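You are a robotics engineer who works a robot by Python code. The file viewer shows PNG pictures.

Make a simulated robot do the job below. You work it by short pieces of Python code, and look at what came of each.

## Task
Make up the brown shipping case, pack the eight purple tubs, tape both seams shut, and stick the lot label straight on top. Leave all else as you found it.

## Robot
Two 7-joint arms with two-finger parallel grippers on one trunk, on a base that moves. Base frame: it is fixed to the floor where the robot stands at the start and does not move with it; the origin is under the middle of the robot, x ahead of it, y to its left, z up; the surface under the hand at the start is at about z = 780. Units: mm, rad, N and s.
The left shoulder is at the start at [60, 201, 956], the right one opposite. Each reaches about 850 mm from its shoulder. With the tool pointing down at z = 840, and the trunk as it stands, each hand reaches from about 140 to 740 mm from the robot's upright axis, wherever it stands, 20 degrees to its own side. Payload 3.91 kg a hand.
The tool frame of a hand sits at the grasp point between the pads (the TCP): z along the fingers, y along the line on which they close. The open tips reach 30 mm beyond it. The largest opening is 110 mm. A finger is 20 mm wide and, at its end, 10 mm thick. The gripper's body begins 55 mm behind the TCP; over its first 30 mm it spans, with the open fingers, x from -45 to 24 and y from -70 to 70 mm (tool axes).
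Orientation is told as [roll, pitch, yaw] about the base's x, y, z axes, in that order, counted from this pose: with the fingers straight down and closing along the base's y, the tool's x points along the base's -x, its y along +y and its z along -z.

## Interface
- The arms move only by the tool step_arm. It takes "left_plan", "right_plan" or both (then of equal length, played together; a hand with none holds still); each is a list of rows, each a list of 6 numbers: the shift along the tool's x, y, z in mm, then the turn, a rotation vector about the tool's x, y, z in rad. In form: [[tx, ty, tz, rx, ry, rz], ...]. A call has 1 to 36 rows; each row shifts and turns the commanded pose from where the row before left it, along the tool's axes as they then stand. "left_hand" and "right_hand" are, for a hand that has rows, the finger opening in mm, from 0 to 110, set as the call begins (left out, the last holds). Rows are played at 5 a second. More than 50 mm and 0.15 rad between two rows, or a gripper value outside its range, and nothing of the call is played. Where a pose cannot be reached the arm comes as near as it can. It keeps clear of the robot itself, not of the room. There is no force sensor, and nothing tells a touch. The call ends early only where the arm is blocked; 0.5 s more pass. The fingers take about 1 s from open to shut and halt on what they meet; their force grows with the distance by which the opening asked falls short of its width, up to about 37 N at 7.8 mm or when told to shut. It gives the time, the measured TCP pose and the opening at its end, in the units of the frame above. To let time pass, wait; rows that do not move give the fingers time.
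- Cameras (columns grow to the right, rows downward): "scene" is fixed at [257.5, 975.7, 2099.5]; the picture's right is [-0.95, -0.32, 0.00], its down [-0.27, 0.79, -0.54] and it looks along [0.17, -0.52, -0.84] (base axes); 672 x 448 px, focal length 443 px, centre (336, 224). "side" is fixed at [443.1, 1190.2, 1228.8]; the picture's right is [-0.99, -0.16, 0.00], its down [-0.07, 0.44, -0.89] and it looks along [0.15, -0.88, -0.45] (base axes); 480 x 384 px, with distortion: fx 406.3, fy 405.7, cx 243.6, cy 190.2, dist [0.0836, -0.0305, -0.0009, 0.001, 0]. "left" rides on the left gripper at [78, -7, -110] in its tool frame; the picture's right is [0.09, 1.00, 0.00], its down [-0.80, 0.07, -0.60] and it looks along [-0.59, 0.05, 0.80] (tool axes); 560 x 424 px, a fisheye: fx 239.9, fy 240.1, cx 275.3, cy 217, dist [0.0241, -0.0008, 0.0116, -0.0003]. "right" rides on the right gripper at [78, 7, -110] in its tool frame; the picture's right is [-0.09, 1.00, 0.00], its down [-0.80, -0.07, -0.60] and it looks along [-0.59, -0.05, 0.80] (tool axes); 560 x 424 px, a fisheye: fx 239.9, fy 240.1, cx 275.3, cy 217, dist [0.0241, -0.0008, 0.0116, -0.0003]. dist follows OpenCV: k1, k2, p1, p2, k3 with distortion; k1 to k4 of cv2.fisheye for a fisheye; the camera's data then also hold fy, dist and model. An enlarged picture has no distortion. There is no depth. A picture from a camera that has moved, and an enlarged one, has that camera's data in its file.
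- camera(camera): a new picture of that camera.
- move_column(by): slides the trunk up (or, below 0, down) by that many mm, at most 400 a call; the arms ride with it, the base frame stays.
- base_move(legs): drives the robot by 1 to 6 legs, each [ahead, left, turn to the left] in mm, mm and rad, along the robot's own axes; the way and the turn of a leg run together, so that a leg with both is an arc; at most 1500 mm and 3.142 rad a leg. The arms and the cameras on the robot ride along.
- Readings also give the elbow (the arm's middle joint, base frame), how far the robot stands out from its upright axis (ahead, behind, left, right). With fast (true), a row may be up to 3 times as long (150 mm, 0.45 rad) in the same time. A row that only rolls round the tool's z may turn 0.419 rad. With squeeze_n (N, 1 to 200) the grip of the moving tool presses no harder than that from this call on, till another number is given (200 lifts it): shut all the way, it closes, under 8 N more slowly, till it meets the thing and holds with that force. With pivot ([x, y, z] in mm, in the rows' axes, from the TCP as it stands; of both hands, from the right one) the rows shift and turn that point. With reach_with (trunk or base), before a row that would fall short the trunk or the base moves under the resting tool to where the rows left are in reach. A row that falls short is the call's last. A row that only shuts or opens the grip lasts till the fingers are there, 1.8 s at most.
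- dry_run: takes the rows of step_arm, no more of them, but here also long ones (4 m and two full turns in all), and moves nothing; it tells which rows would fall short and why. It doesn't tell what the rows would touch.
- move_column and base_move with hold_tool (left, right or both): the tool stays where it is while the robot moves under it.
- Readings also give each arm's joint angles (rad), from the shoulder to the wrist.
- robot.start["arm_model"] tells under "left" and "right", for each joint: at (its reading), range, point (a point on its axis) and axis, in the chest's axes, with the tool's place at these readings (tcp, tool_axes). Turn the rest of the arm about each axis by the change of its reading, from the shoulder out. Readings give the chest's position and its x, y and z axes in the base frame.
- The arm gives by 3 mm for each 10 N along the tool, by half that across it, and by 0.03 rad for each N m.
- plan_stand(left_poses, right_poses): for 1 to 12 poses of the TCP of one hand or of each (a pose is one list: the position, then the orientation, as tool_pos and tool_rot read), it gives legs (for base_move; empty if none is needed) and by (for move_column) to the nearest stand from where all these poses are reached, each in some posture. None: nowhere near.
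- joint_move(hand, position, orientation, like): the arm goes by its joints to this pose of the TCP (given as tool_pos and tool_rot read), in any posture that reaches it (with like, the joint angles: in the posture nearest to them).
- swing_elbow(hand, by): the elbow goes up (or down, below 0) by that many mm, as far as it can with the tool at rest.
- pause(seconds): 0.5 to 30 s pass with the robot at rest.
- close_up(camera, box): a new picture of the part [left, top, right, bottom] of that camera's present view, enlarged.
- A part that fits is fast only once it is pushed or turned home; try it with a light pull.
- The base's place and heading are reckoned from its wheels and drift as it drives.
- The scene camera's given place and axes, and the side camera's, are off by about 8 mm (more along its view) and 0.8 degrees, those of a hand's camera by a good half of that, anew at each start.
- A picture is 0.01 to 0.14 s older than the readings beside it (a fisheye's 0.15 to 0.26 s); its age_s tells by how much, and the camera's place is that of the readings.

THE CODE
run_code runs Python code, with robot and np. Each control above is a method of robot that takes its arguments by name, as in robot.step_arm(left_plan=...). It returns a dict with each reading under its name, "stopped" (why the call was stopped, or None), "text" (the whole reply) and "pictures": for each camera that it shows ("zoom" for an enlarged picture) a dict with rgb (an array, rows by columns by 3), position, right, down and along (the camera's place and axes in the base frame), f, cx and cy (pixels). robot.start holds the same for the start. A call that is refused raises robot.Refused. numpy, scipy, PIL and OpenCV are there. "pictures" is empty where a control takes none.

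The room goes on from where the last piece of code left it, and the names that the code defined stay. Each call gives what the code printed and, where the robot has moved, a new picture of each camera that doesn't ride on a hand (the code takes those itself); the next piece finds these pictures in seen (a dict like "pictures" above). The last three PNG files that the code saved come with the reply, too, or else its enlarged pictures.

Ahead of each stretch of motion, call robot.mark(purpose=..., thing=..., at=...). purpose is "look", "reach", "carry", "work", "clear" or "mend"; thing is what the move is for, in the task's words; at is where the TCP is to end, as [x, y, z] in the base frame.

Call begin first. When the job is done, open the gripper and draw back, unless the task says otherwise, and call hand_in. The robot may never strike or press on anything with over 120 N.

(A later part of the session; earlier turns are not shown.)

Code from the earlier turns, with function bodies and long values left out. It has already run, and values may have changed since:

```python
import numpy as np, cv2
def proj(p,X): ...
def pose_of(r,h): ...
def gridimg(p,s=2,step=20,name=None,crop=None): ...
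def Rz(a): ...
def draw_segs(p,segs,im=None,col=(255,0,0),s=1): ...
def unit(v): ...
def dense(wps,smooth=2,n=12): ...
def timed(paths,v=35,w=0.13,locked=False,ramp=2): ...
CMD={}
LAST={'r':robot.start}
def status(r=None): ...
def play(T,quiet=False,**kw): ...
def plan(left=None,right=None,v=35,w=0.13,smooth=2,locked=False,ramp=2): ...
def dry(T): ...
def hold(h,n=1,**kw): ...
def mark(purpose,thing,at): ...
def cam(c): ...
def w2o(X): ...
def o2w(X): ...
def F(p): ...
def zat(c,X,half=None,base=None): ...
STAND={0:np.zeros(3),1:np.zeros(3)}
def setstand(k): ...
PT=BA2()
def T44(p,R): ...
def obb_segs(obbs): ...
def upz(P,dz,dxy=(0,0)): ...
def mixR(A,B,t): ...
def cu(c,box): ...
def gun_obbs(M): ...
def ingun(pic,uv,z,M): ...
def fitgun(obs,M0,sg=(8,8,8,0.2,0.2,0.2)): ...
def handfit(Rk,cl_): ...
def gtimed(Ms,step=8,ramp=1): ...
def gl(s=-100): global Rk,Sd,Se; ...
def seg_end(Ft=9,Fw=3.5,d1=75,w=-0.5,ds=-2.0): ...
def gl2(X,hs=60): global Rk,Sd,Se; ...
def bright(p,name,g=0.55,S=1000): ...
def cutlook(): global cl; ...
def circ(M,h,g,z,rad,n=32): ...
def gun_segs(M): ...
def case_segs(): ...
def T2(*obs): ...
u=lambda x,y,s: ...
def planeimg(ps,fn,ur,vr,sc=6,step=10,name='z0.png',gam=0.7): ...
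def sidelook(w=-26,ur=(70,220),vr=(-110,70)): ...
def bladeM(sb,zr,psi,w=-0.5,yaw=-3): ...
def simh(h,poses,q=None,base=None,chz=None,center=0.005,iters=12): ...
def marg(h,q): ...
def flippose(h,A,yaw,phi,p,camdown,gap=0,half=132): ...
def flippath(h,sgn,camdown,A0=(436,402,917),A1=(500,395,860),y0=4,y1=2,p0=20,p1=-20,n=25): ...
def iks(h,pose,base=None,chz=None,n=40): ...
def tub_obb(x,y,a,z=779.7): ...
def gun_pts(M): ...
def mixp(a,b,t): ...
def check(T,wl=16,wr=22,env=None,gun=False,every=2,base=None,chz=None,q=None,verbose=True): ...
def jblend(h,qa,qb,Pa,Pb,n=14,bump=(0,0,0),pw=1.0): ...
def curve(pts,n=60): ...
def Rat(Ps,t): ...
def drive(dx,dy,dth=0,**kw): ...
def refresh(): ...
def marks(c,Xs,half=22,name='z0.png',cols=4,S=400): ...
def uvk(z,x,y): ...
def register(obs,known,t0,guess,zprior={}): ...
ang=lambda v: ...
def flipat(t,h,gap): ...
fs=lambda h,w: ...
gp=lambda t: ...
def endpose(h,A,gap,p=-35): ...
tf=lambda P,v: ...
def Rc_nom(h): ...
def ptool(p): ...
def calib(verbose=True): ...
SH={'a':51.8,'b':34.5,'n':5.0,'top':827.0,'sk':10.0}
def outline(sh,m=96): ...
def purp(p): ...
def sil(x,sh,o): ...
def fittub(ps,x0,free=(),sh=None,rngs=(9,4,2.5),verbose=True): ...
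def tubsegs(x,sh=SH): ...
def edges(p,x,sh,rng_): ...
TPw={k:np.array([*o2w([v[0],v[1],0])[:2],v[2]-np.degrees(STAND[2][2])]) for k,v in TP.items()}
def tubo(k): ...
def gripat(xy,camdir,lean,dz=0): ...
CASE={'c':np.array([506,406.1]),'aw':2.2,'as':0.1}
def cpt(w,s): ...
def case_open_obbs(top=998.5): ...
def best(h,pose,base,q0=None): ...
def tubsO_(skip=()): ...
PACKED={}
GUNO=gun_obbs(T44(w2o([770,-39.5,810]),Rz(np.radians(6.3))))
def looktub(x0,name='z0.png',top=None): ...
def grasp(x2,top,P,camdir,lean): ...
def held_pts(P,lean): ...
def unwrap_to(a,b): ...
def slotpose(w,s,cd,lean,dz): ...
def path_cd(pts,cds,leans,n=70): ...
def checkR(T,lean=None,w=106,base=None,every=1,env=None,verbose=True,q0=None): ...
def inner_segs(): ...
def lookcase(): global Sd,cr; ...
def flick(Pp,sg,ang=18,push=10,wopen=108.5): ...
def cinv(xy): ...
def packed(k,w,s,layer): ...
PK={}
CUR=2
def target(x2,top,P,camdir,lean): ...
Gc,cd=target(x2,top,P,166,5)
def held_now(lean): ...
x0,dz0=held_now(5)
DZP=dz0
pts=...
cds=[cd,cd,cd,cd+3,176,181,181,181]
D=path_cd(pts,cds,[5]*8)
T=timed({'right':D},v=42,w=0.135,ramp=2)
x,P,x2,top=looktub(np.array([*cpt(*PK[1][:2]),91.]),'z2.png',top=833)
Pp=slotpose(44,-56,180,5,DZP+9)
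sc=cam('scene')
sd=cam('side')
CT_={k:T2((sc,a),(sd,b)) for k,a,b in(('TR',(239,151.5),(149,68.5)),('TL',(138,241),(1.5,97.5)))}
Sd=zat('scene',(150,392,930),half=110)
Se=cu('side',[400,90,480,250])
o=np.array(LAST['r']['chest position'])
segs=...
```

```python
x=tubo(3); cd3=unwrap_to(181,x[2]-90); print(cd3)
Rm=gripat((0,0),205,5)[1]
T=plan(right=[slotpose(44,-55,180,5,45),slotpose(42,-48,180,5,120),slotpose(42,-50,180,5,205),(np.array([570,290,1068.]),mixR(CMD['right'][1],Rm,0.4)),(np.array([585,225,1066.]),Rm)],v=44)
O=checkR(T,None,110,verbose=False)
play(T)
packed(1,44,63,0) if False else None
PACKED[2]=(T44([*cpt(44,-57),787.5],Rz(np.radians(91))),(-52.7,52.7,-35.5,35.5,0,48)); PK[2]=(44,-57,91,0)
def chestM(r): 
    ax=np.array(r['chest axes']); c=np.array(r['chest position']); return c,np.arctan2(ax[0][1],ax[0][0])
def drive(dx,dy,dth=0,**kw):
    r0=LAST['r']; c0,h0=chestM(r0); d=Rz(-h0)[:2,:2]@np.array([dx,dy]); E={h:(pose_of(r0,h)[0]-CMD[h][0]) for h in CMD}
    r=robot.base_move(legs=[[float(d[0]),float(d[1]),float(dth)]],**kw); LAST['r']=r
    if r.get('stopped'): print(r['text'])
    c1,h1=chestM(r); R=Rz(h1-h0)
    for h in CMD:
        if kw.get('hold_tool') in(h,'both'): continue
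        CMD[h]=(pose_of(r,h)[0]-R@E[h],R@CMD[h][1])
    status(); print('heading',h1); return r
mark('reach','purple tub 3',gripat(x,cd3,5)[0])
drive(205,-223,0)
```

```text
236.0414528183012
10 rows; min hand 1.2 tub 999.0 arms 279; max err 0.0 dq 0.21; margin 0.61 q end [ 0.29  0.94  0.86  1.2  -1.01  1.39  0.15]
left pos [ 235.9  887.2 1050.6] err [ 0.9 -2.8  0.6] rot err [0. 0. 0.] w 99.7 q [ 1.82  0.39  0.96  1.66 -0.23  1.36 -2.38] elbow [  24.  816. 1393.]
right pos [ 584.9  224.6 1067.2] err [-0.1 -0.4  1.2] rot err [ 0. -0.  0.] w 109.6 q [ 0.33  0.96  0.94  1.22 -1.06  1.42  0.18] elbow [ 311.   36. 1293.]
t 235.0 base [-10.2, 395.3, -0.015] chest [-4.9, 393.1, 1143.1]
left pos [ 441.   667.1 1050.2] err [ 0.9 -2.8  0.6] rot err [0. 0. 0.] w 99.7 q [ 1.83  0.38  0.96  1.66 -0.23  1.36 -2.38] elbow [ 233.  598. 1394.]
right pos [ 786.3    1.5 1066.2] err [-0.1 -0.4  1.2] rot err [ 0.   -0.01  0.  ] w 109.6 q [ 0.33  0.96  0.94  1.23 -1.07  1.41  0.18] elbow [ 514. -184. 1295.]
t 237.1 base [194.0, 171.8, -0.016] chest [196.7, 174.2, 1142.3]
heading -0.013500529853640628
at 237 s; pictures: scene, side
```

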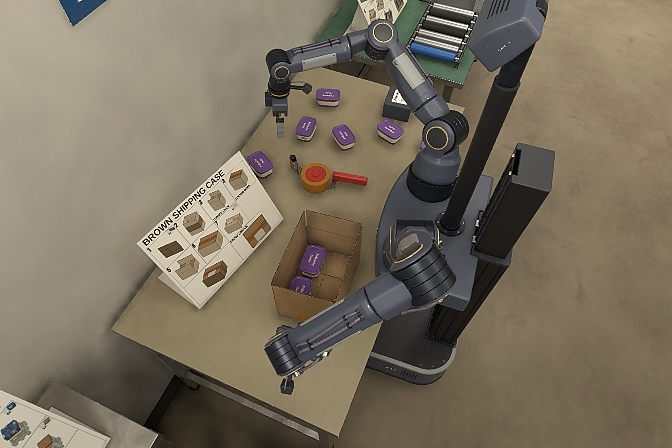

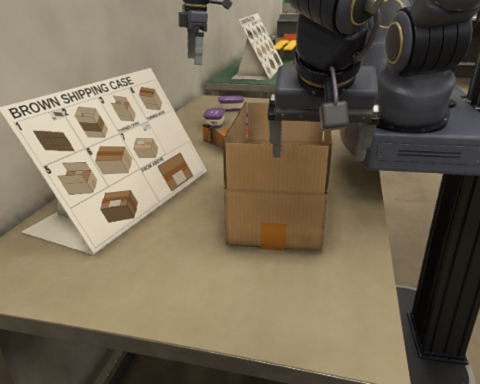

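```python
CASEw={'c':o2w([*CASE['c'],0])[:2],'aw':CASE['aw']-np.degrees(STAND[2][2]),'as':CASE['as']-np.degrees(STAND[2][2])}
def restand(k):
    setstand(k); d=np.degrees(STAND[k][2]); CASE['c']=w2o([*CASEw['c'],0])[:2]; CASE['aw']=CASEw['aw']+d; CASE['as']=CASEw['as']+d
    for j,(w,s,a,l) in PK.items(): PACKED[j]=(T44([*cpt(w,s),787.5+48*l],Rz(np.radians(a))),(-52.7,52.7,-35.5,35.5,0,48))
cr=cam('right'); cl=cam('left'); A_=[];B_=[]; segs=[]
for k in(3,4,5,6,7):
    x0=tubo(k); uv=proj(F(cr),[x0[0],x0[1],827]); print(k,uv.round())
    if not(40<uv[0]<520 and 30<uv[1]<250): continue
    z=zat('right',[x0[0],x0[1],827],half=55,base=cr)
    x,s_=fittub([z],x0,sh={**SH,'top':826},rngs=(12,6,2.5)); print(k,(x-x0).round(1)); A_.append(TPw[k]);B_.append(x); segs+=tubsegs(x)
draw_segs(F(cr),segs,s=1.6).save('z0.png'); draw_segs(F(cl),obb_segs(case_open_obbs()),s=1.6).save('z1.png')
```

```text
3 [267. 161.]
tub [886.   18.9 -34. ] {} n [96] med 0.31 p90 0.51
3 [ 2.5 -1.2 -0. ]
4 [136.  66.]
tub [ 787.6 -216.1  -88.1] {} n [96] med 0.29 p90 0.32
4 [ 2.  -3.7 -0.2]
5 [156. -46.]
6 [37. 40.]
7 [ 128. -172.]
at 237 s; pictures: z0.png, z1.png
```

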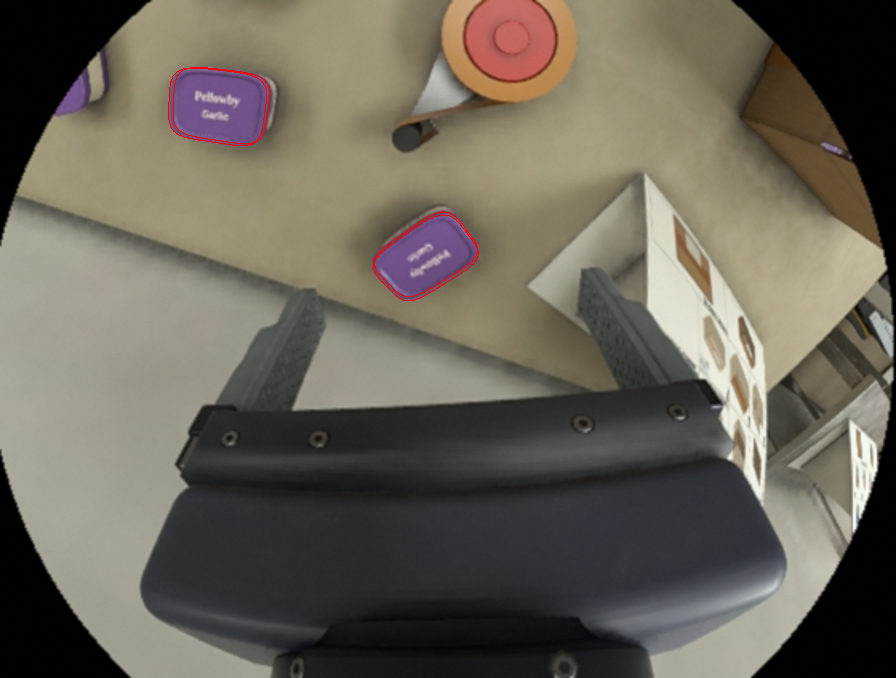

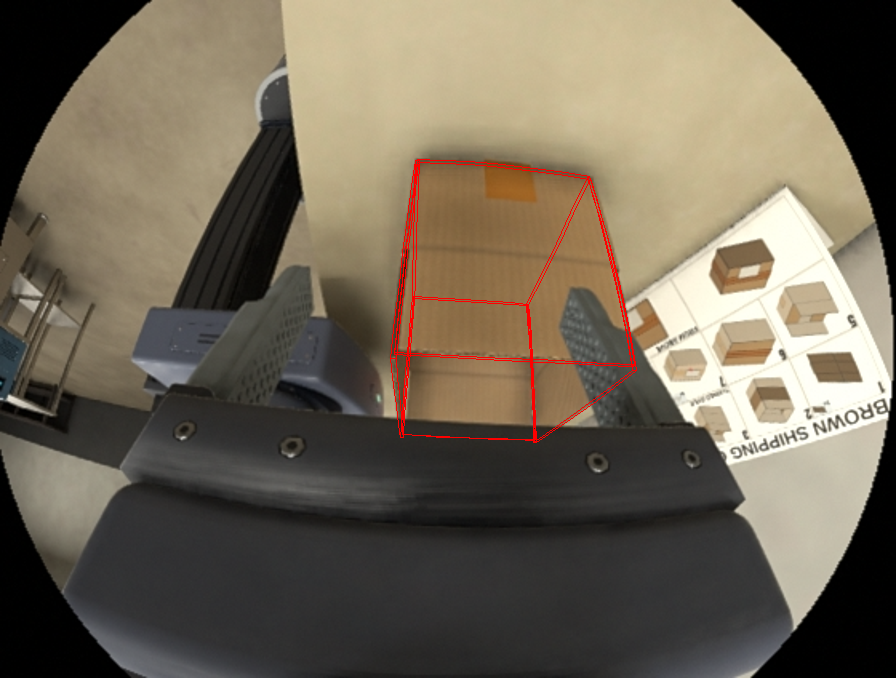

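```python
STAND[3]=STAND[2]+np.array([1.8,-1.5,0]); restand(3); BASE=[196.7,174.2,-0.0135]; CHZ=1140
nC=unit(np.cross(np.array([835,607,786.])-[715,207,786],np.array([855,165,1045.])-[715,207,786])); eC=unit(np.array([120,400,0.]))
cardO=[(T44([716,206,786],np.stack([eC,np.cross(nC,eC),nC],1)),(0,420,0,300,-4,4)),(T44([716,206,780],Rz(np.arctan2(400,120))),(0,420,-150,0,0,8))]
def ENV(): return case_open_obbs()+tubsO_(skip=(CUR,))+GUNO+list(PACKED.values())+cardO
CUR=3; x=tubo(3); G3=gripat(x,236,5); pg=upz(G3,34)
T=plan(right=[(pg[0]+[-25,-5,90],mixR(CMD['right'][1],pg[1],0.8)),pg],v=42); O=checkR(T,None,110,verbose=False,env=ENV()); dry(T)
play(T)
x,P,x2,top=looktub(tubo(3))
```

```text
8 rows; min hand 87.2 tub 999.0 arms 279; max err 0.0 dq 0.17; margin 0.52 q end [ 0.17  1.5   0.81  0.55 -1.15  1.3  -0.67]
8 rows; every row is in reach
left pos [ 442.5  666.1 1050.6] err [ 2.4 -3.8  1. ] rot err [0. 0. 0.] w 99.7 q [ 1.83  0.38  0.96  1.66 -0.22  1.36 -2.38] elbow [ 230.  596. 1394.]
right pos [886.1  16.4 881.3] err [ 1.8 -0.8  3.7] rot err [ 0. -0.  0.] w 109.6 q [ 0.18  1.49  0.84  0.57 -1.18  1.31 -0.66] elbow [ 584.  -99. 1143.]
t 239.0 base [193.9, 171.9, -0.016] chest [198.4, 174.3, 1139.8]
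tub [885.7  15.9 -34.1] {} n [96] med 0.33 p90 0.53
tub [886.1  16.5 -34.2] {'top': np.float64(826.3)} n [96] med 0.11 p90 0.31
lid centre in tool frame [ 5.  -0.5 54.1] ptool-CMD [ 1.5 -0.5  3. ]
at 239 s; pictures: scene, side, z0.png
```

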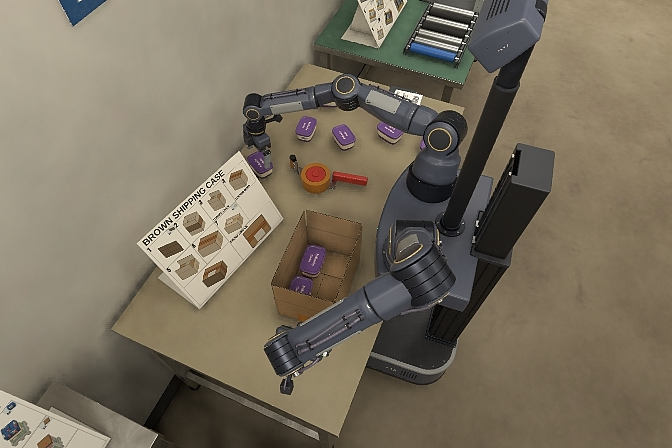

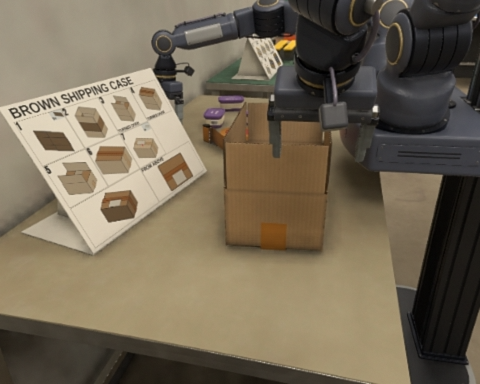

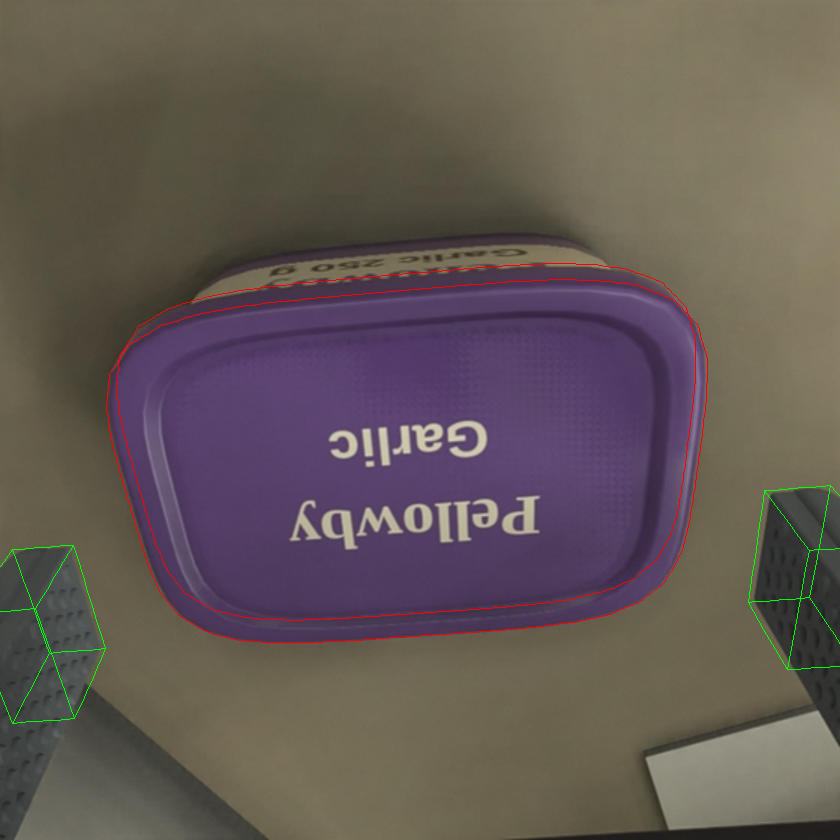

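```python
def pick(x2,top,P,camdir,lean):
    global DZP
    Gc,cd=target(x2,top,P,camdir,lean); d=CMD['right'][0][2]-Gc[0][2]
    play({'right':[upz(Gc,d*0.72),upz(Gc,d*0.42),upz(Gc,d*0.15),Gc]},quiet=True)
    x,P,x3,t3=looktub(x2,top=top); L=P[1].T@(np.array([x3[0],x3[1],t3])-P[0])
    if not(12<L[2]<22 and abs(L[1])<3): print('NOT STRADDLED',L); status(); return None
    hold('right',1,right_hand=100,quiet=True); print('w',LAST['r']['right_width'])
    DZP=pose_of(LAST['r'],'right')[0][2]+20*CMD['right'][1][2,2]-823.7; print('dz by reading',round(DZP,1))
    return cd
cd=pick(x2,top,P,236,5)
if cd is not None:
    x0,dz0=held_now(5)
    pts=[(*x0,dz0),(x0[0]-2,x0[1],dz0+35),(800,15,130),(640,110,235),(505,270,262),(*cpt(-36,30),250),(*cpt(-37,46),200),(*cpt(-39,48),150),(*cpt(-42,52),62)]
    cds=[cd,cd,cd+22,cd+62,340,361,361,361,361]
    D=path_cd(pts,cds,[5]*9); D[0]=CMD['right']
    T=timed({'right':D},v=45,w=0.135,ramp=2); O=checkR(T,5,every=2,env=ENV()); dry(T)
```

```text
tub [881.8  14.8 -33.4] {} n [51] med 0.22 p90 1.54
tub [885.2  17.  -33.8] {'top': np.float64(822.45)} n [46] med 0.08 p90 0.17
lid centre in tool frame [ 0.3  0.3 18.4] ptool-CMD [1.  0.2 0.4]
w 105.8
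dz by reading 0.3
0 [883.  16. 855.] hand 82 tub 58 arms 279 err 0 dq 0.02 m 0.50 [ 0.18  1.54  0.81  0.54 -1.17  1.27 -0.68]
2 [857.  15. 922.] hand 85 tub 44 arms 279 err 0 dq 0.20 m 0.70 [ 0.23  1.34  0.82  0.81 -1.13  1.31 -0.66]
4 [802.  13. 971.] hand 109 tub 72 arms 279 err 0 dq 0.15 m 0.69 [ 0.33  1.15  0.87  1.14 -1.1   1.32 -0.77]
6 [ 741.   33. 1022.] hand 123 tub 106 arms 279 err 0 dq 0.12 m 0.66 [ 0.37  0.99  0.94  1.39 -1.04  1.35 -0.89]
8 [ 679.   77. 1062.] hand 117 tub 108 arms 279 err 0 dq 0.08 m 0.63 [ 0.34  0.89  1.03  1.58 -0.97  1.38 -0.97]
10 [ 623.  123. 1084.] hand 141 tub 108 arms 279 err 0 dq 0.05 m 0.61 [ 0.26  0.85  1.09  1.7  -0.92  1.4  -1.04]
12 [ 570.  174. 1096.] hand 84 tub 53 arms 273 err 0 dq 0.07 m 0.59 [ 0.13  0.86  1.14  1.76 -0.88  1.42 -1.1 ]
14 [ 523.  236. 1104.] hand 79 tub 46 arms 202 err 0 dq 0.11 m 0.56 [-0.07  0.93  1.15  1.74 -0.87  1.44 -1.17]
16 [ 494.  317. 1105.] hand 80 tub 46 arms 147 err 0 dq 0.13 m 0.52 [-0.33  1.07  1.1   1.57 -0.9   1.49 -1.29]
18 [ 477.  404. 1099.] hand 84 tub 41 arms 123 err 0 dq 0.16 m 0.46 [-0.58  1.23  1.05  1.28 -0.94  1.55 -1.47]
20 [ 472.  449. 1038.] hand 23 tub 15 arms 128 err 0 dq 0.08 m 0.54 [-0.68  1.37  0.97  1.16 -0.99  1.47 -1.52]
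22 [469. 453. 950.] hand 10 tub 11 arms 125 err 0 dq 0.08 m 0.56 [-0.66  1.5   0.87  1.21 -1.05  1.3  -1.5 ]
24 [467. 455. 906.] hand 8 tub 10 arms 124 err 0 dq 0.03 m 0.50 [-0.67  1.56  0.81  1.2  -1.07  1.22 -1.5 ]
25 rows; min hand 7.7 tub 9.9 arms 122; max err 0.0 dq 0.20; margin 0.46 q end [-0.67  1.56  0.81  1.2  -1.07  1.22 -1.5 ]
25 rows; every row is in reach
at 241 s; pictures: scene, side, z0.png
```

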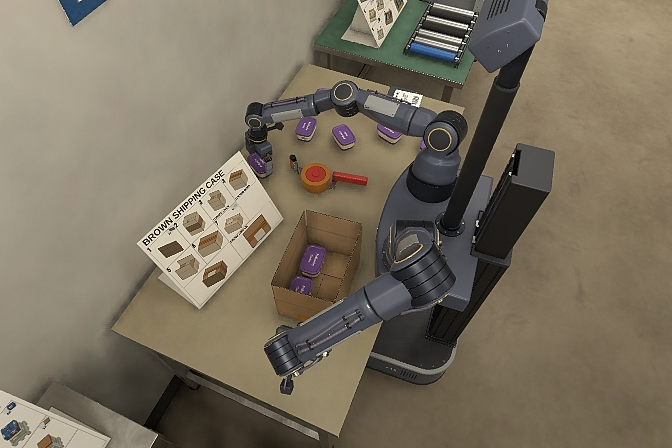

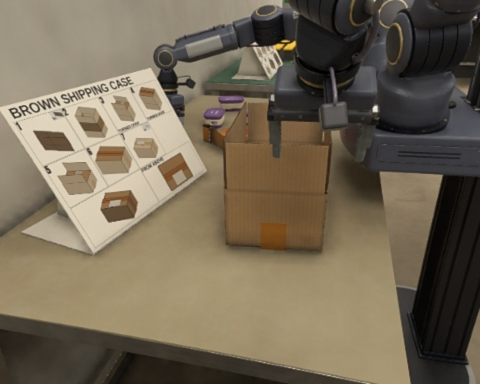

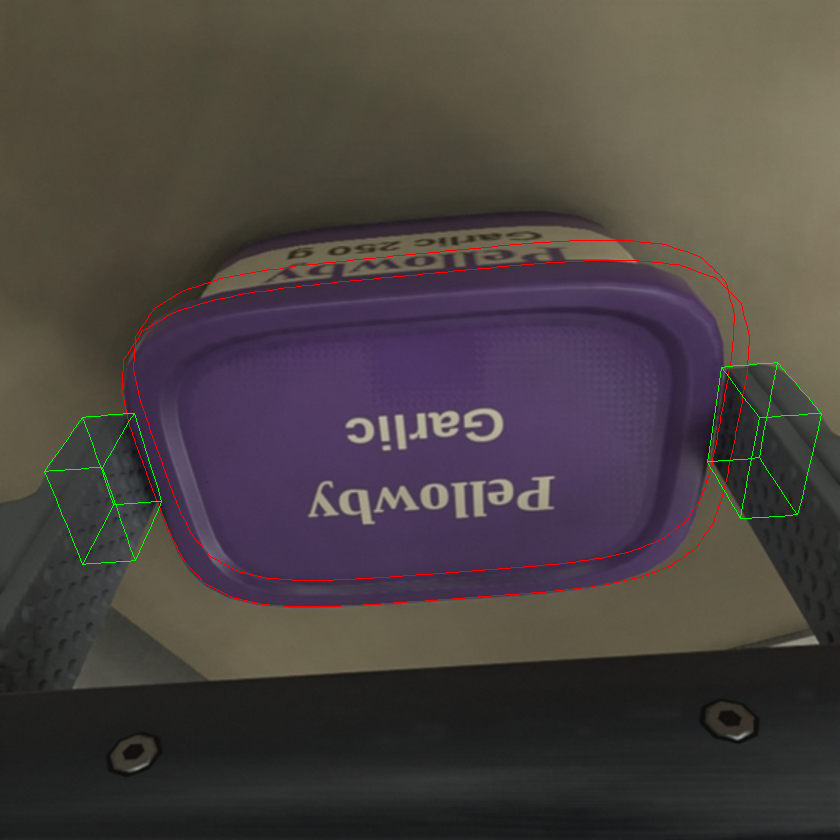

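```python
mark('carry','purple tub 3 into the case',slotpose(-44,57.5,360,5,8)[0])
play(T)
P=lookcase()
for k in(1,2):
    x,P,x2,top=looktub(np.array([*cpt(*PK[k][:2]),91.]),'z2.png',top=833); print(k,cinv(x2),PK[k])
print(cinv(P[0]+20*P[1][:,2]))
```

```text
left pos [ 442.6  666.3 1050.6] err [ 2.5 -3.6  1. ] rot err [0. 0. 0.] w 99.7 q [ 1.83  0.38  0.96  1.67 -0.22  1.36 -2.38] elbow [ 230.  594. 1396.]
right pos [467.3 453.  907. ] err [-0.2 -2.   1.4] rot err [ 0.  0. -0.] w 105.6 q [-0.59  1.65  1.    1.21 -1.27  1.34 -1.44] elbow [ 535.  150. 1180.]
t 246.5 base [193.9, 171.9, -0.016] chest [197.1, 176.5, 1140.5]
ptool-CMD [-0.1 -0.4  1. ]
tub [553.6 469.1  90.9] {} n [96] med 0.31 p90 0.51
tub [553.6 469.3  90.9] {'top': np.float64(831.51)} n [96] med 0.04 p90 0.15
lid centre in tool frame [ 92.9 -13.1  67. ] ptool-CMD [-0.1 -0.4  1. ]
1 [45.98 62.89] (np.float64(45.19745417511521), np.float64(63.24229557006993), np.float64(91.05253146757838), 0)
tub [551.8 349.5  90.9] {} n [96] med 0.31 p90 0.81
tub [551.7 348.3  90.9] {'top': np.float64(830.97)} n [96] med 0.13 p90 0.32
lid centre in tool frame [ 89.  107.8  67.7] ptool-CMD [-0.1 -0.4  1. ]
2 [ 43.85 -58.03] (44, -57, 91, 0)
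[-42.15  51.6 ]
at 247 s; pictures: scene, side, z0.png, z1.png, z2.png
```

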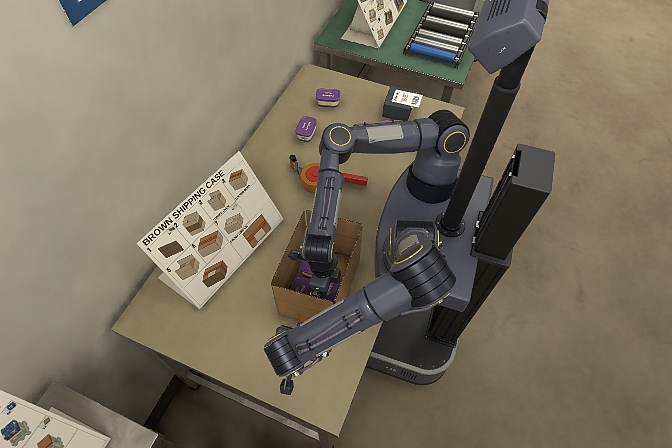

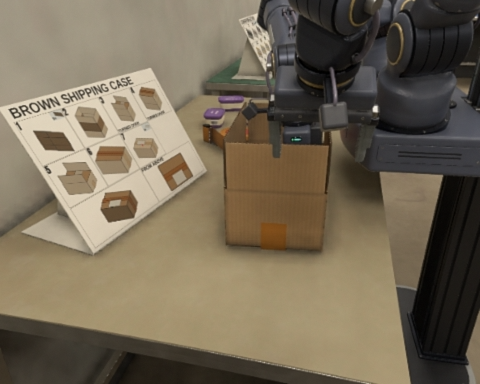

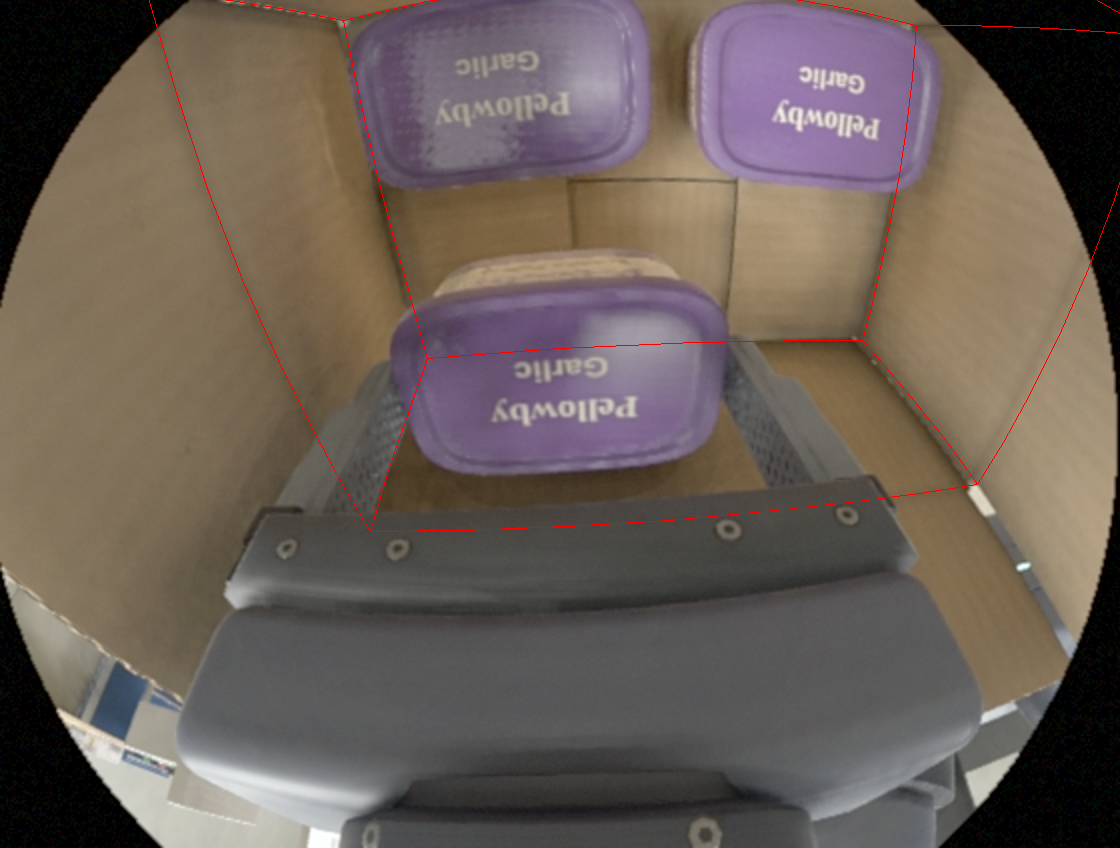

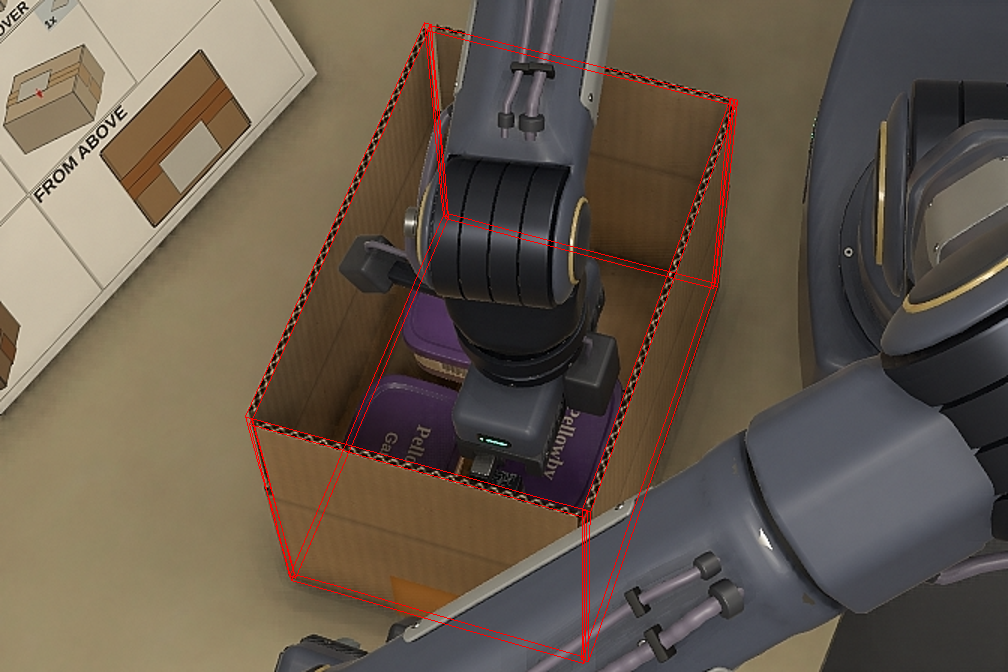

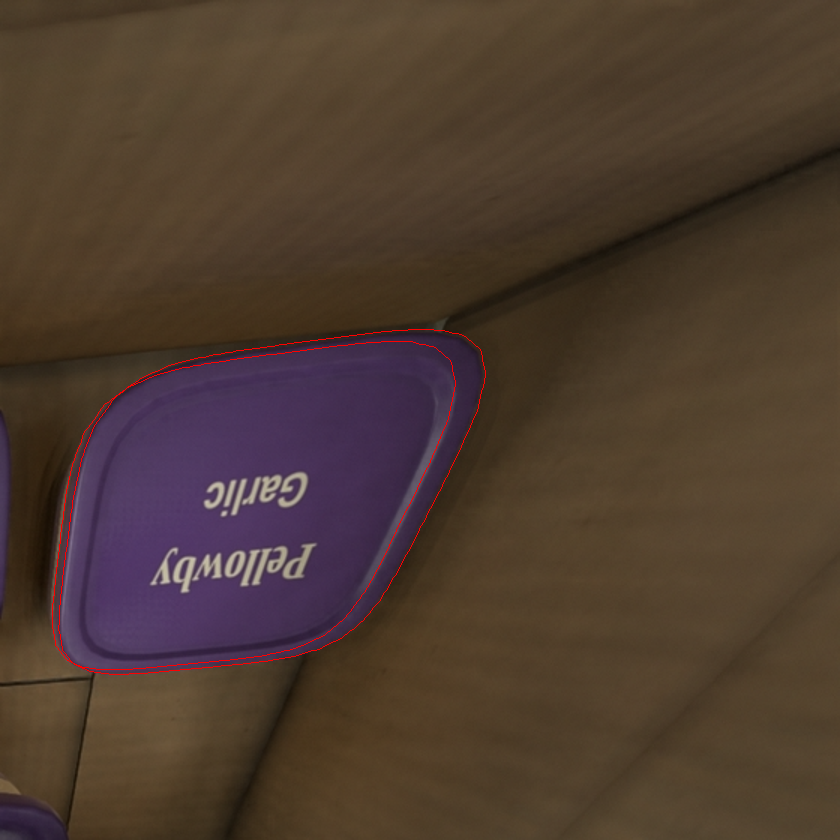

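```python
def place(w,s,cd,lean,dz,nudge=0,push=12):
    P0=CMD['right']; Pp=slotpose(w,s,cd,lean,dz); d=P0[0][2]-Pp[0][2]
    play({'right':[((P0[0]*0.3+Pp[0]*0.7)*[1,1,0]+[0,0,Pp[0][2]+d*0.72],Pp[1]),upz(Pp,d*0.4),upz(Pp,d*0.13),Pp]},quiet=True)
    print('placed err',(pose_of(LAST['r'],'right')[0]-Pp[0]).round(1),'dz read',round(pose_of(LAST['r'],'right')[0][2]+20*Pp[1][2,2]-823.7,1))
    hold('right',1,right_hand=110,quiet=True); print('w',LAST['r']['right_width'])
    return (flick(Pp,nudge,18,push,109.6) if nudge else []),Pp
def away(FK,Pp,w,s,cd,lean,dzp,k,cdn,leann=5,mid=None):
    """rows from the release to the hover over tub k"""
    x=tubo(k); cdn=unwrap_to(cdn,x[2]+90) if np.cos(np.radians(x[2]+90-cdn))>0 else unwrap_to(cdn,x[2]-90)
    sg=np.sign(s); mid=mid or [(505,255,228),((505+x[0])/2,(255+x[1])/2,215),(x[0]*0.93+35,x[1]*0.93+18,105)]
    pts=[(*cpt(w*0.9,s-sg*20),dzp+75),(*cpt(w*0.85,s-sg*28 if sg>0 else s+12),200)]+mid+[(x[0],x[1],34)]
    n=len(mid); fr=[0,0]+list(np.linspace(0.18,0.95,n))+[1]
    D=path_cd(pts,[cd+1+(cdn-cd-1)*f for f in fr],[lean+(leann-lean)*f for f in fr])
    st=FK[-1] if FK else Pp; a=upz(st,26)
    if FK:
        b=(D[0][0],mixR(st[1],D[0][1],0.6)); rest=D[5:]; D=dense([st,a,b,rest[0]],1,5)+rest[1:]
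    else: D=dense([st,a,D[0]],1,5)+D[1:]
    return FK+timed({'right':D},v=46,w=0.138,ramp=2)['right'],cdn
FK,Pp=place(-44,57,360,5,6,1)
CUR=4; rows,cdn=away(FK,Pp,-44,57,360,5,6,4,182)
O=checkR({'right':rows},None,110,every=2,env=ENV())
```

```text
placed err [ 1.2 -0.7 -0.5] dz read 5.5
w 109.9
0 [465. 458. 854.] hand 3 tub 999 arms 133 err 0 dq 0.09 m 0.34 [-0.55  1.72  0.94  1.24 -1.35  1.16 -1.42]
2 [465. 453. 865.] hand 6 tub 999 arms 128 err 0 dq 0.12 m 0.41 [-0.42  1.65  0.9   1.46 -1.46  0.91 -1.33]
4 [465. 459. 875.] hand 1 tub 999 arms 125 err 0 dq 0.03 m 0.43 [-0.45  1.63  0.9   1.45 -1.41  0.91 -1.35]
6 [467. 451. 911.] hand 8 tub 999 arms 119 err 0 dq 0.11 m 0.51 [-0.49  1.55  0.92  1.43 -1.29  1.03 -1.38]
8 [471. 438. 991.] hand 23 tub 999 arms 124 err 0 dq 0.14 m 0.63 [-0.59  1.43  0.97  1.29 -1.08  1.35 -1.46]
10 [ 478.  399. 1058.] hand 51 tub 999 arms 121 err 0 dq 0.12 m 0.55 [-0.54  1.26  1.01  1.36 -0.97  1.45 -1.4 ]
12 [ 493.  313. 1069.] hand 46 tub 999 arms 143 err 0 dq 0.13 m 0.65 [-0.33  1.06  1.01  1.64 -0.9   1.36 -1.18]
14 [ 512.  238. 1072.] hand 46 tub 999 arms 188 err 0 dq 0.10 m 0.73 [-0.12  0.89  1.    1.82 -0.85  1.28 -1.03]
16 [ 540.  178. 1070.] hand 66 tub 999 arms 244 err 0 dq 0.08 m 0.76 [ 0.05  0.76  0.97  1.89 -0.81  1.22 -0.94]
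18 [ 574.  125. 1068.] hand 125 tub 999 arms 279 err 0 dq 0.06 m 0.76 [ 0.19  0.67  0.92  1.9  -0.78  1.18 -0.88]
20 [ 608.   76. 1064.] hand 174 tub 999 arms 279 err 0 dq 0.05 m 0.80 [ 0.29  0.62  0.85  1.86 -0.76  1.14 -0.8 ]
22 [ 640.   28. 1060.] hand 187 tub 999 arms 279 err 0 dq 0.05 m 0.86 [ 0.36  0.6   0.77  1.79 -0.74  1.12 -0.71]
24 [ 669.  -19. 1051.] hand 183 tub 999 arms 279 err 0 dq 0.06 m 0.91 [ 0.41  0.6   0.69  1.72 -0.73  1.1  -0.6 ]
26 [ 695.  -64. 1035.] hand 165 tub 999 arms 279 err 0 dq 0.07 m 0.95 [ 0.43  0.63  0.6   1.63 -0.73  1.06 -0.46]
28 [ 721. -107. 1011.] hand 146 tub 999 arms 279 err 0 dq 0.08 m 0.98 [ 0.45  0.68  0.51  1.53 -0.73  1.03 -0.31]
30 [ 748. -152.  978.] hand 121 tub 999 arms 279 err 0 dq 0.08 m 1.02 [ 0.46  0.78  0.42  1.4  -0.72  0.99 -0.16]
32 [ 776. -198.  919.] hand 97 tub 999 arms 279 err 0 dq 0.10 m 1.06 [ 0.48  0.94  0.33  1.21 -0.71  0.94 -0.04]
34 [ 786. -214.  878.] hand 95 tub 999 arms 279 err 0 dq 0.04 m 1.01 [ 0.5   1.04  0.29  1.12 -0.71  0.91 -0.01]
35 rows; min hand -0.1 tub 999.0 arms 119; max err 0.0 dq 0.18; margin 0.34 q end [ 0.5   1.04  0.29  1.12 -0.71  0.91 -0.01]
at 248 s; pictures: scene, side
```

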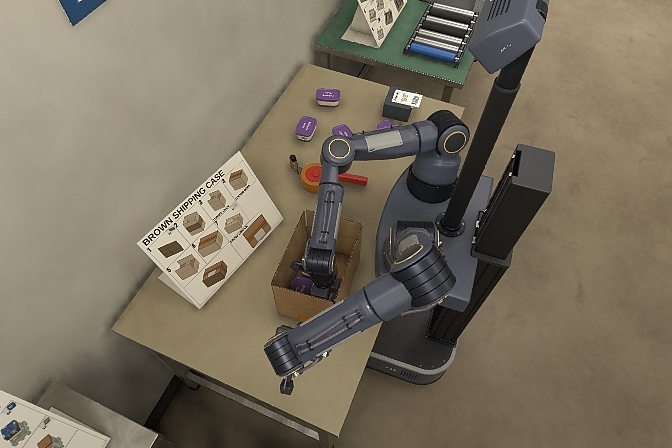

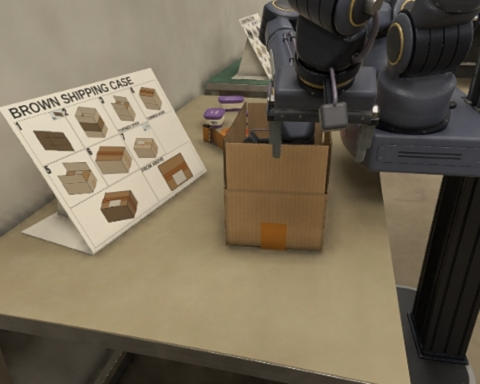

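```python
def leave(rows,FK,k,name):
    n=len(FK)+1 if FK else 0
    if FK:
        mark('work',name+' snug to the end wall',FK[-2][0]); play({'right':rows[:n]},quiet=True)
    mark('reach','purple tub %d'%k,upz(rows[-1],-34)[0]); play({'right':rows[n:]})
leave(rows,FK,4,'purple tub 3')
PK[3]=(-44,64,91,0); restand(3)
x,P,x2,top=looktub(tubo(4))
```

```text
left pos [ 441.5  666.8 1051.4] err [ 1.4 -3.1  1.8] rot err [0.01 0.   0.  ] w 99.7 q [ 1.82  0.38  0.96  1.66 -0.23  1.36 -2.38] elbow [ 230.  598. 1392.]
right pos [ 790.2 -212.2  876.3] err [ 4.5  1.7 -1.3] rot err [ 0.   -0.    0.01] w 109.9 q [ 0.69  1.14  0.71  1.11 -1.12  1.07  0.13] elbow [ 487. -264. 1207.]
t 256.4 base [193.9, 171.9, -0.016] chest [198.4, 173.6, 1141.5]
tub [ 785.5 -217.1  -87.7] {} n [96] med 1.14 p90 1.51
tub [ 787.8 -217.2  -87.7] {'top': np.float64(823.28)} n [96] med 0.08 p90 0.17
lid centre in tool frame [ 7.  -3.4 50.3] ptool-CMD [ 4.2  0.2 -3.6]
at 256 s; pictures: scene, side, z0.png
```

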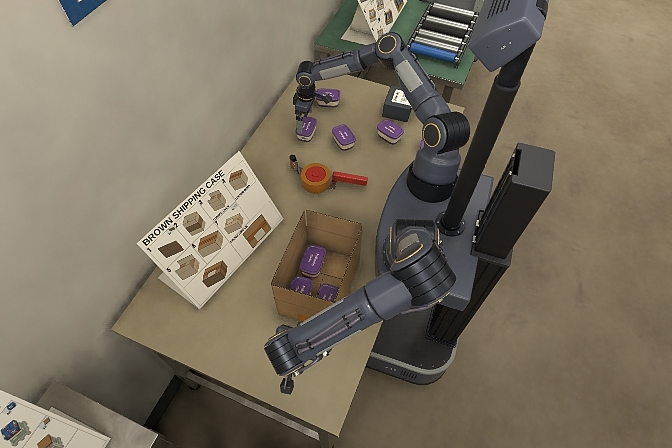

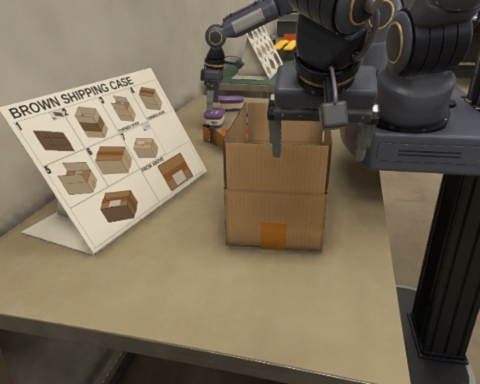

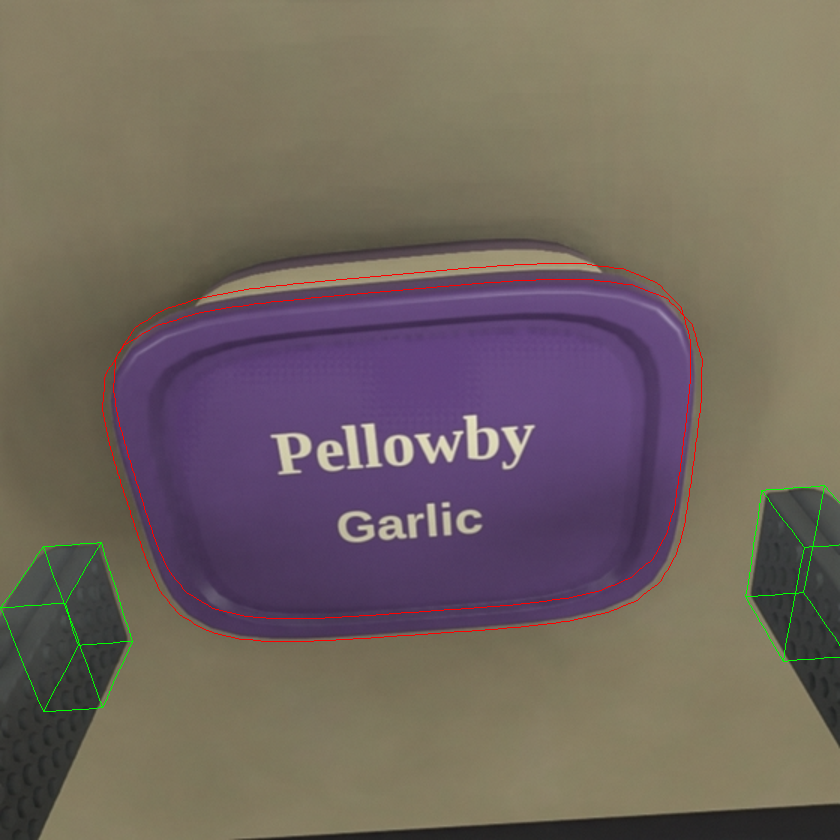

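```python
def pick2(x2,top,P,camdir,lean):
    L=P[1].T@(np.array([x2[0],x2[1],top])-P[0])
    if abs(L[1])>2:
        Gc,cd=target(x2,top,P,camdir,lean); d=CMD['right'][0][2]-Gc[0][2]
        play({'right':[upz(Gc,(d+19)/2),upz(Gc,19)]},quiet=True); x,P,x2,top=looktub(x2,top=top)
    return pick(x2,top,P,camdir,lean)
def carry(cd,lean,w,s,cde,layer,mid=None,stop=55):
    x0,dz0=held_now(lean); sg=np.sign(s); a=np.array([505,240.])
    mid=mid or [(*(x0*0.85+a*0.15),135),(*(x0*0.45+a*0.55),232),(a[0]+w*0.3,a[1]+25,260)]
    top_=[(*cpt(w*0.8,30),254)] if sg>0 else []
    pts=[(*x0,dz0),(*x0,dz0+35)]+mid+top_+[(*cpt(w*0.83,sg*45),205 if sg>0 else 235),(*cpt(w*0.88,sg*48),160+10*layer),(*cpt(w*0.96,s-sg*4),stop+48*layer)]
    fr=[0,0]+list(np.linspace(0.16,0.93 if sg<0 else 0.85,len(mid)))+[1]*(3+len(top_))
    D=path_cd(pts,[cd+(cde+1-cd)*f for f in fr],[lean]*len(pts)); D[0]=CMD['right']
    return timed({'right':D},v=46,w=0.138,ramp=2)
cd=pick2(x2,top,P,182,5)
if cd is not None:
    T=carry(cd,5,-44,-56,360,0,stop=50); O=checkR(T,5,every=2,env=ENV())
```

```text
tub [ 787.7 -216.8  -87.8] {} n [96] med 0.52 p90 0.71
tub [ 786.5 -216.8  -87.8] {'top': np.float64(825.14)} n [96] med 0.04 p90 0.19
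lid centre in tool frame [-0.3  1.5 37.8] ptool-CMD [ 1.  -1.  -0.3]
tub [ 786.8 -217.8  -87.8] {} n [91] med 0.31 p90 0.68
tub [ 787.7 -217.7  -87.8] {'top': np.float64(823.9)} n [90] med 0.08 p90 0.19
lid centre in tool frame [-0.  -1.5 19.1] ptool-CMD [ 2.1 -0.5  0.3]
w 105.8
dz by reading 0.8
0 [ 784. -216.  858.] hand 90 tub 59 arms 279 err 0 dq 0.03 m 0.89 [ 0.69  1.17  0.68  1.11 -1.12  1.03  0.13]
2 [ 774. -199.  924.] hand 102 tub 61 arms 279 err 0 dq 0.09 m 0.90 [ 0.69  1.02  0.73  1.22 -1.06  1.11  0.05]
4 [ 751. -163.  965.] hand 113 tub 80 arms 279 err 0 dq 0.09 m 0.87 [ 0.69  0.92  0.8   1.37 -1.03  1.14 -0.12]
6 [ 728. -125.  998.] hand 137 tub 102 arms 279 err 0 dq 0.09 m 0.83 [ 0.69  0.84  0.87  1.49 -1.    1.18 -0.29]
8 [ 704.  -86. 1025.] hand 160 tub 124 arms 279 err 0 dq 0.08 m 0.79 [ 0.67  0.78  0.93  1.59 -0.97  1.21 -0.45]
10 [ 680.  -46. 1047.] hand 179 tub 144 arms 279 err 0 dq 0.08 m 0.76 [ 0.64  0.74  1.    1.67 -0.93  1.25 -0.61]
12 [ 654.   -4. 1065.] hand 197 tub 161 arms 279 err 0 dq 0.07 m 0.72 [ 0.59  0.72  1.06  1.74 -0.91  1.29 -0.75]
14 [ 627.   40. 1077.] hand 183 tub 171 arms 279 err 0 dq 0.06 m 0.69 [ 0.51  0.72  1.11  1.79 -0.89  1.32 -0.88]
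16 [ 598.   85. 1086.] hand 171 tub 140 arms 279 err 0 dq 0.05 m 0.66 [ 0.41  0.74  1.15  1.83 -0.87  1.35 -0.99]
18 [ 566.  130. 1093.] hand 116 tub 89 arms 279 err 0 dq 0.07 m 0.63 [ 0.28  0.78  1.17  1.86 -0.86  1.38 -1.09]
20 [ 533.  180. 1099.] hand 83 tub 50 arms 240 err 0 dq 0.09 m 0.59 [ 0.11  0.84  1.18  1.85 -0.86  1.41 -1.18]
22 [ 502.  241. 1103.] hand 79 tub 45 arms 182 err 0 dq 0.11 m 0.56 [-0.1   0.94  1.17  1.78 -0.87  1.45 -1.28]
24 [ 480.  325. 1096.] hand 70 tub 37 arms 131 err 0 dq 0.13 m 0.52 [-0.36  1.1   1.1   1.58 -0.92  1.49 -1.41]
26 [ 471.  356. 1028.] hand 18 tub 14 arms 116 err 0 dq 0.10 m 0.64 [-0.43  1.23  1.    1.57 -1.01  1.37 -1.43]
28 [469. 353. 938.] hand 9 tub 11 arms 118 err 0 dq 0.09 m 0.70 [-0.42  1.36  0.86  1.63 -1.13  1.19 -1.38]
30 [467. 351. 894.] hand 7 tub 10 arms 120 err 0 dq 0.03 m 0.64 [-0.43  1.42  0.78  1.63 -1.19  1.1  -1.37]
31 rows; min hand 7.4 tub 9.7 arms 116; max err 0.0 dq 0.13; margin 0.52 q end [-0.43  1.42  0.78  1.63 -1.19  1.1  -1.37]
at 259 s; pictures: scene, side, z0.png
```

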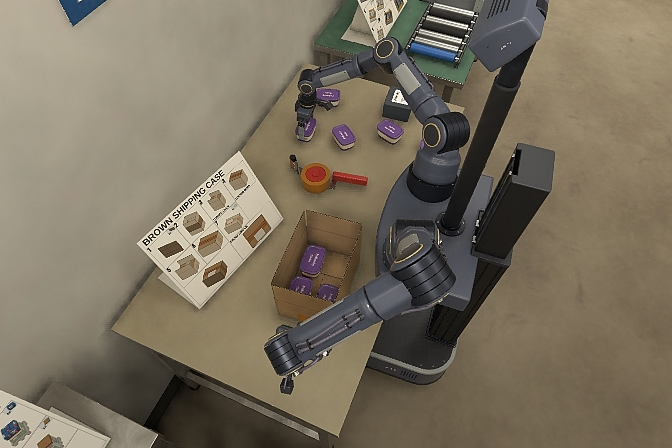

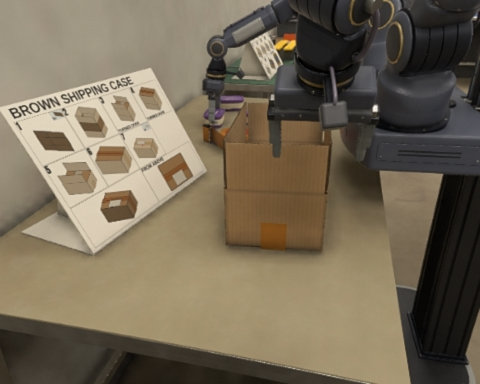

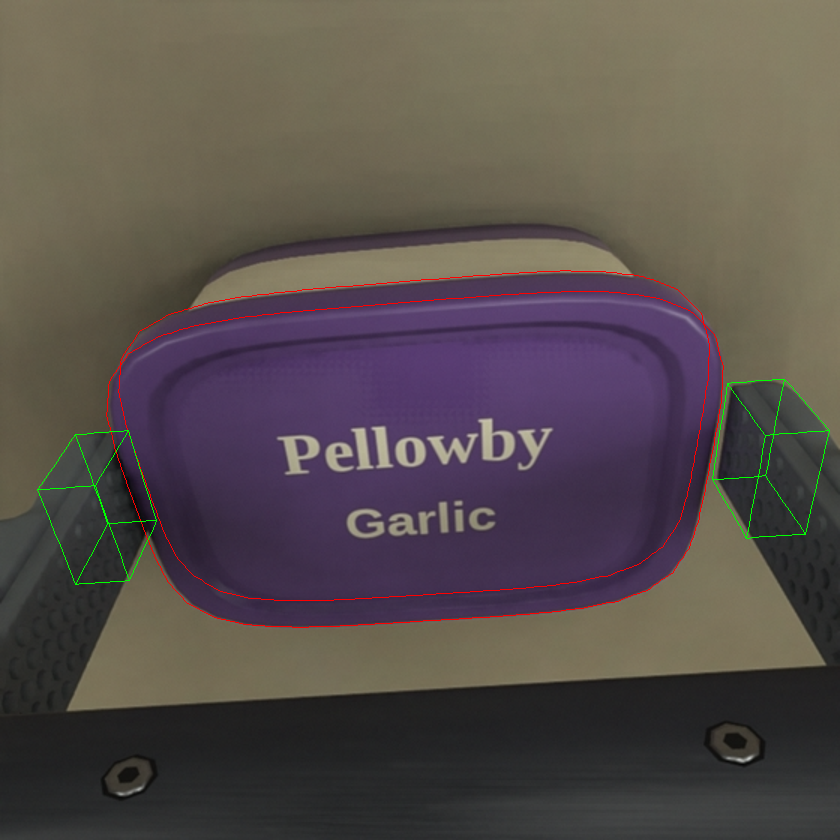

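```python
mark('carry','purple tub 4 into the case',slotpose(-44,-56,360,5,7)[0])
play(T)
P=lookcase()
def neigh(k):
    x,P,x2,top=looktub(np.array([*cpt(*PK[k][:2]),91.]),'z2.png',top=832+48*PK[k][3]); w_,s_=cinv(x2); print(k,'at',cinv(x2).round(1),'ang',x2[2].round(1),'me',cinv(P[0]+20*P[1][:,2]).round(1)); return w_,s_,x2[2]
v=neigh(3); PK[3]=(*v,0); neigh(2); restand(3)
```

```text
left pos [ 441.6  667.4 1051.3] err [ 1.5 -2.5  1.7] rot err [0. 0. 0.] w 99.7 q [ 1.82  0.38  0.96  1.67 -0.22  1.36 -2.38] elbow [ 230.  594. 1394.]
right pos [469.2 350.4 891.5] err [ 1.8 -0.6 -2.1] rot err [-0.   -0.01 -0.  ] w 105.8 q [-0.34  1.53  0.93  1.63 -1.35  1.23 -1.31] elbow [ 573.   66. 1193.]
t 265.8 base [193.9, 171.9, -0.016] chest [197.3, 175.5, 1140.8]
ptool-CMD [ 1.3 -1.7 -2.9]
tub [463.2 467.   87.8] {} n [63] med 0.58 p90 1.5
tub [460.6 472.8  89.9] {'top': np.float64(826.63)} n [62] med 0.15 p90 0.4
lid centre in tool frame [  -0.7 -123.7   64.3] ptool-CMD [ 1.3 -1.7 -2.9]
3 at [-47.1  70. ] ang 89.9 me [-40.9 -53.8]
tub [552.1 348.2  91. ] {} n [96] med 0.05 p90 0.17
tub [552.1 348.2  91. ] {'top': np.float64(832.26)} n [96] med 0.03 p90 0.2
lid centre in tool frame [87.9  2.4 51.4] ptool-CMD [ 1.3 -1.7 -2.9]
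2 at [ 44.2 -58.1] ang 91.0 me [-40.9 -53.8]
at 266 s; pictures: scene, side, z0.png, z1.png, z2.png
```

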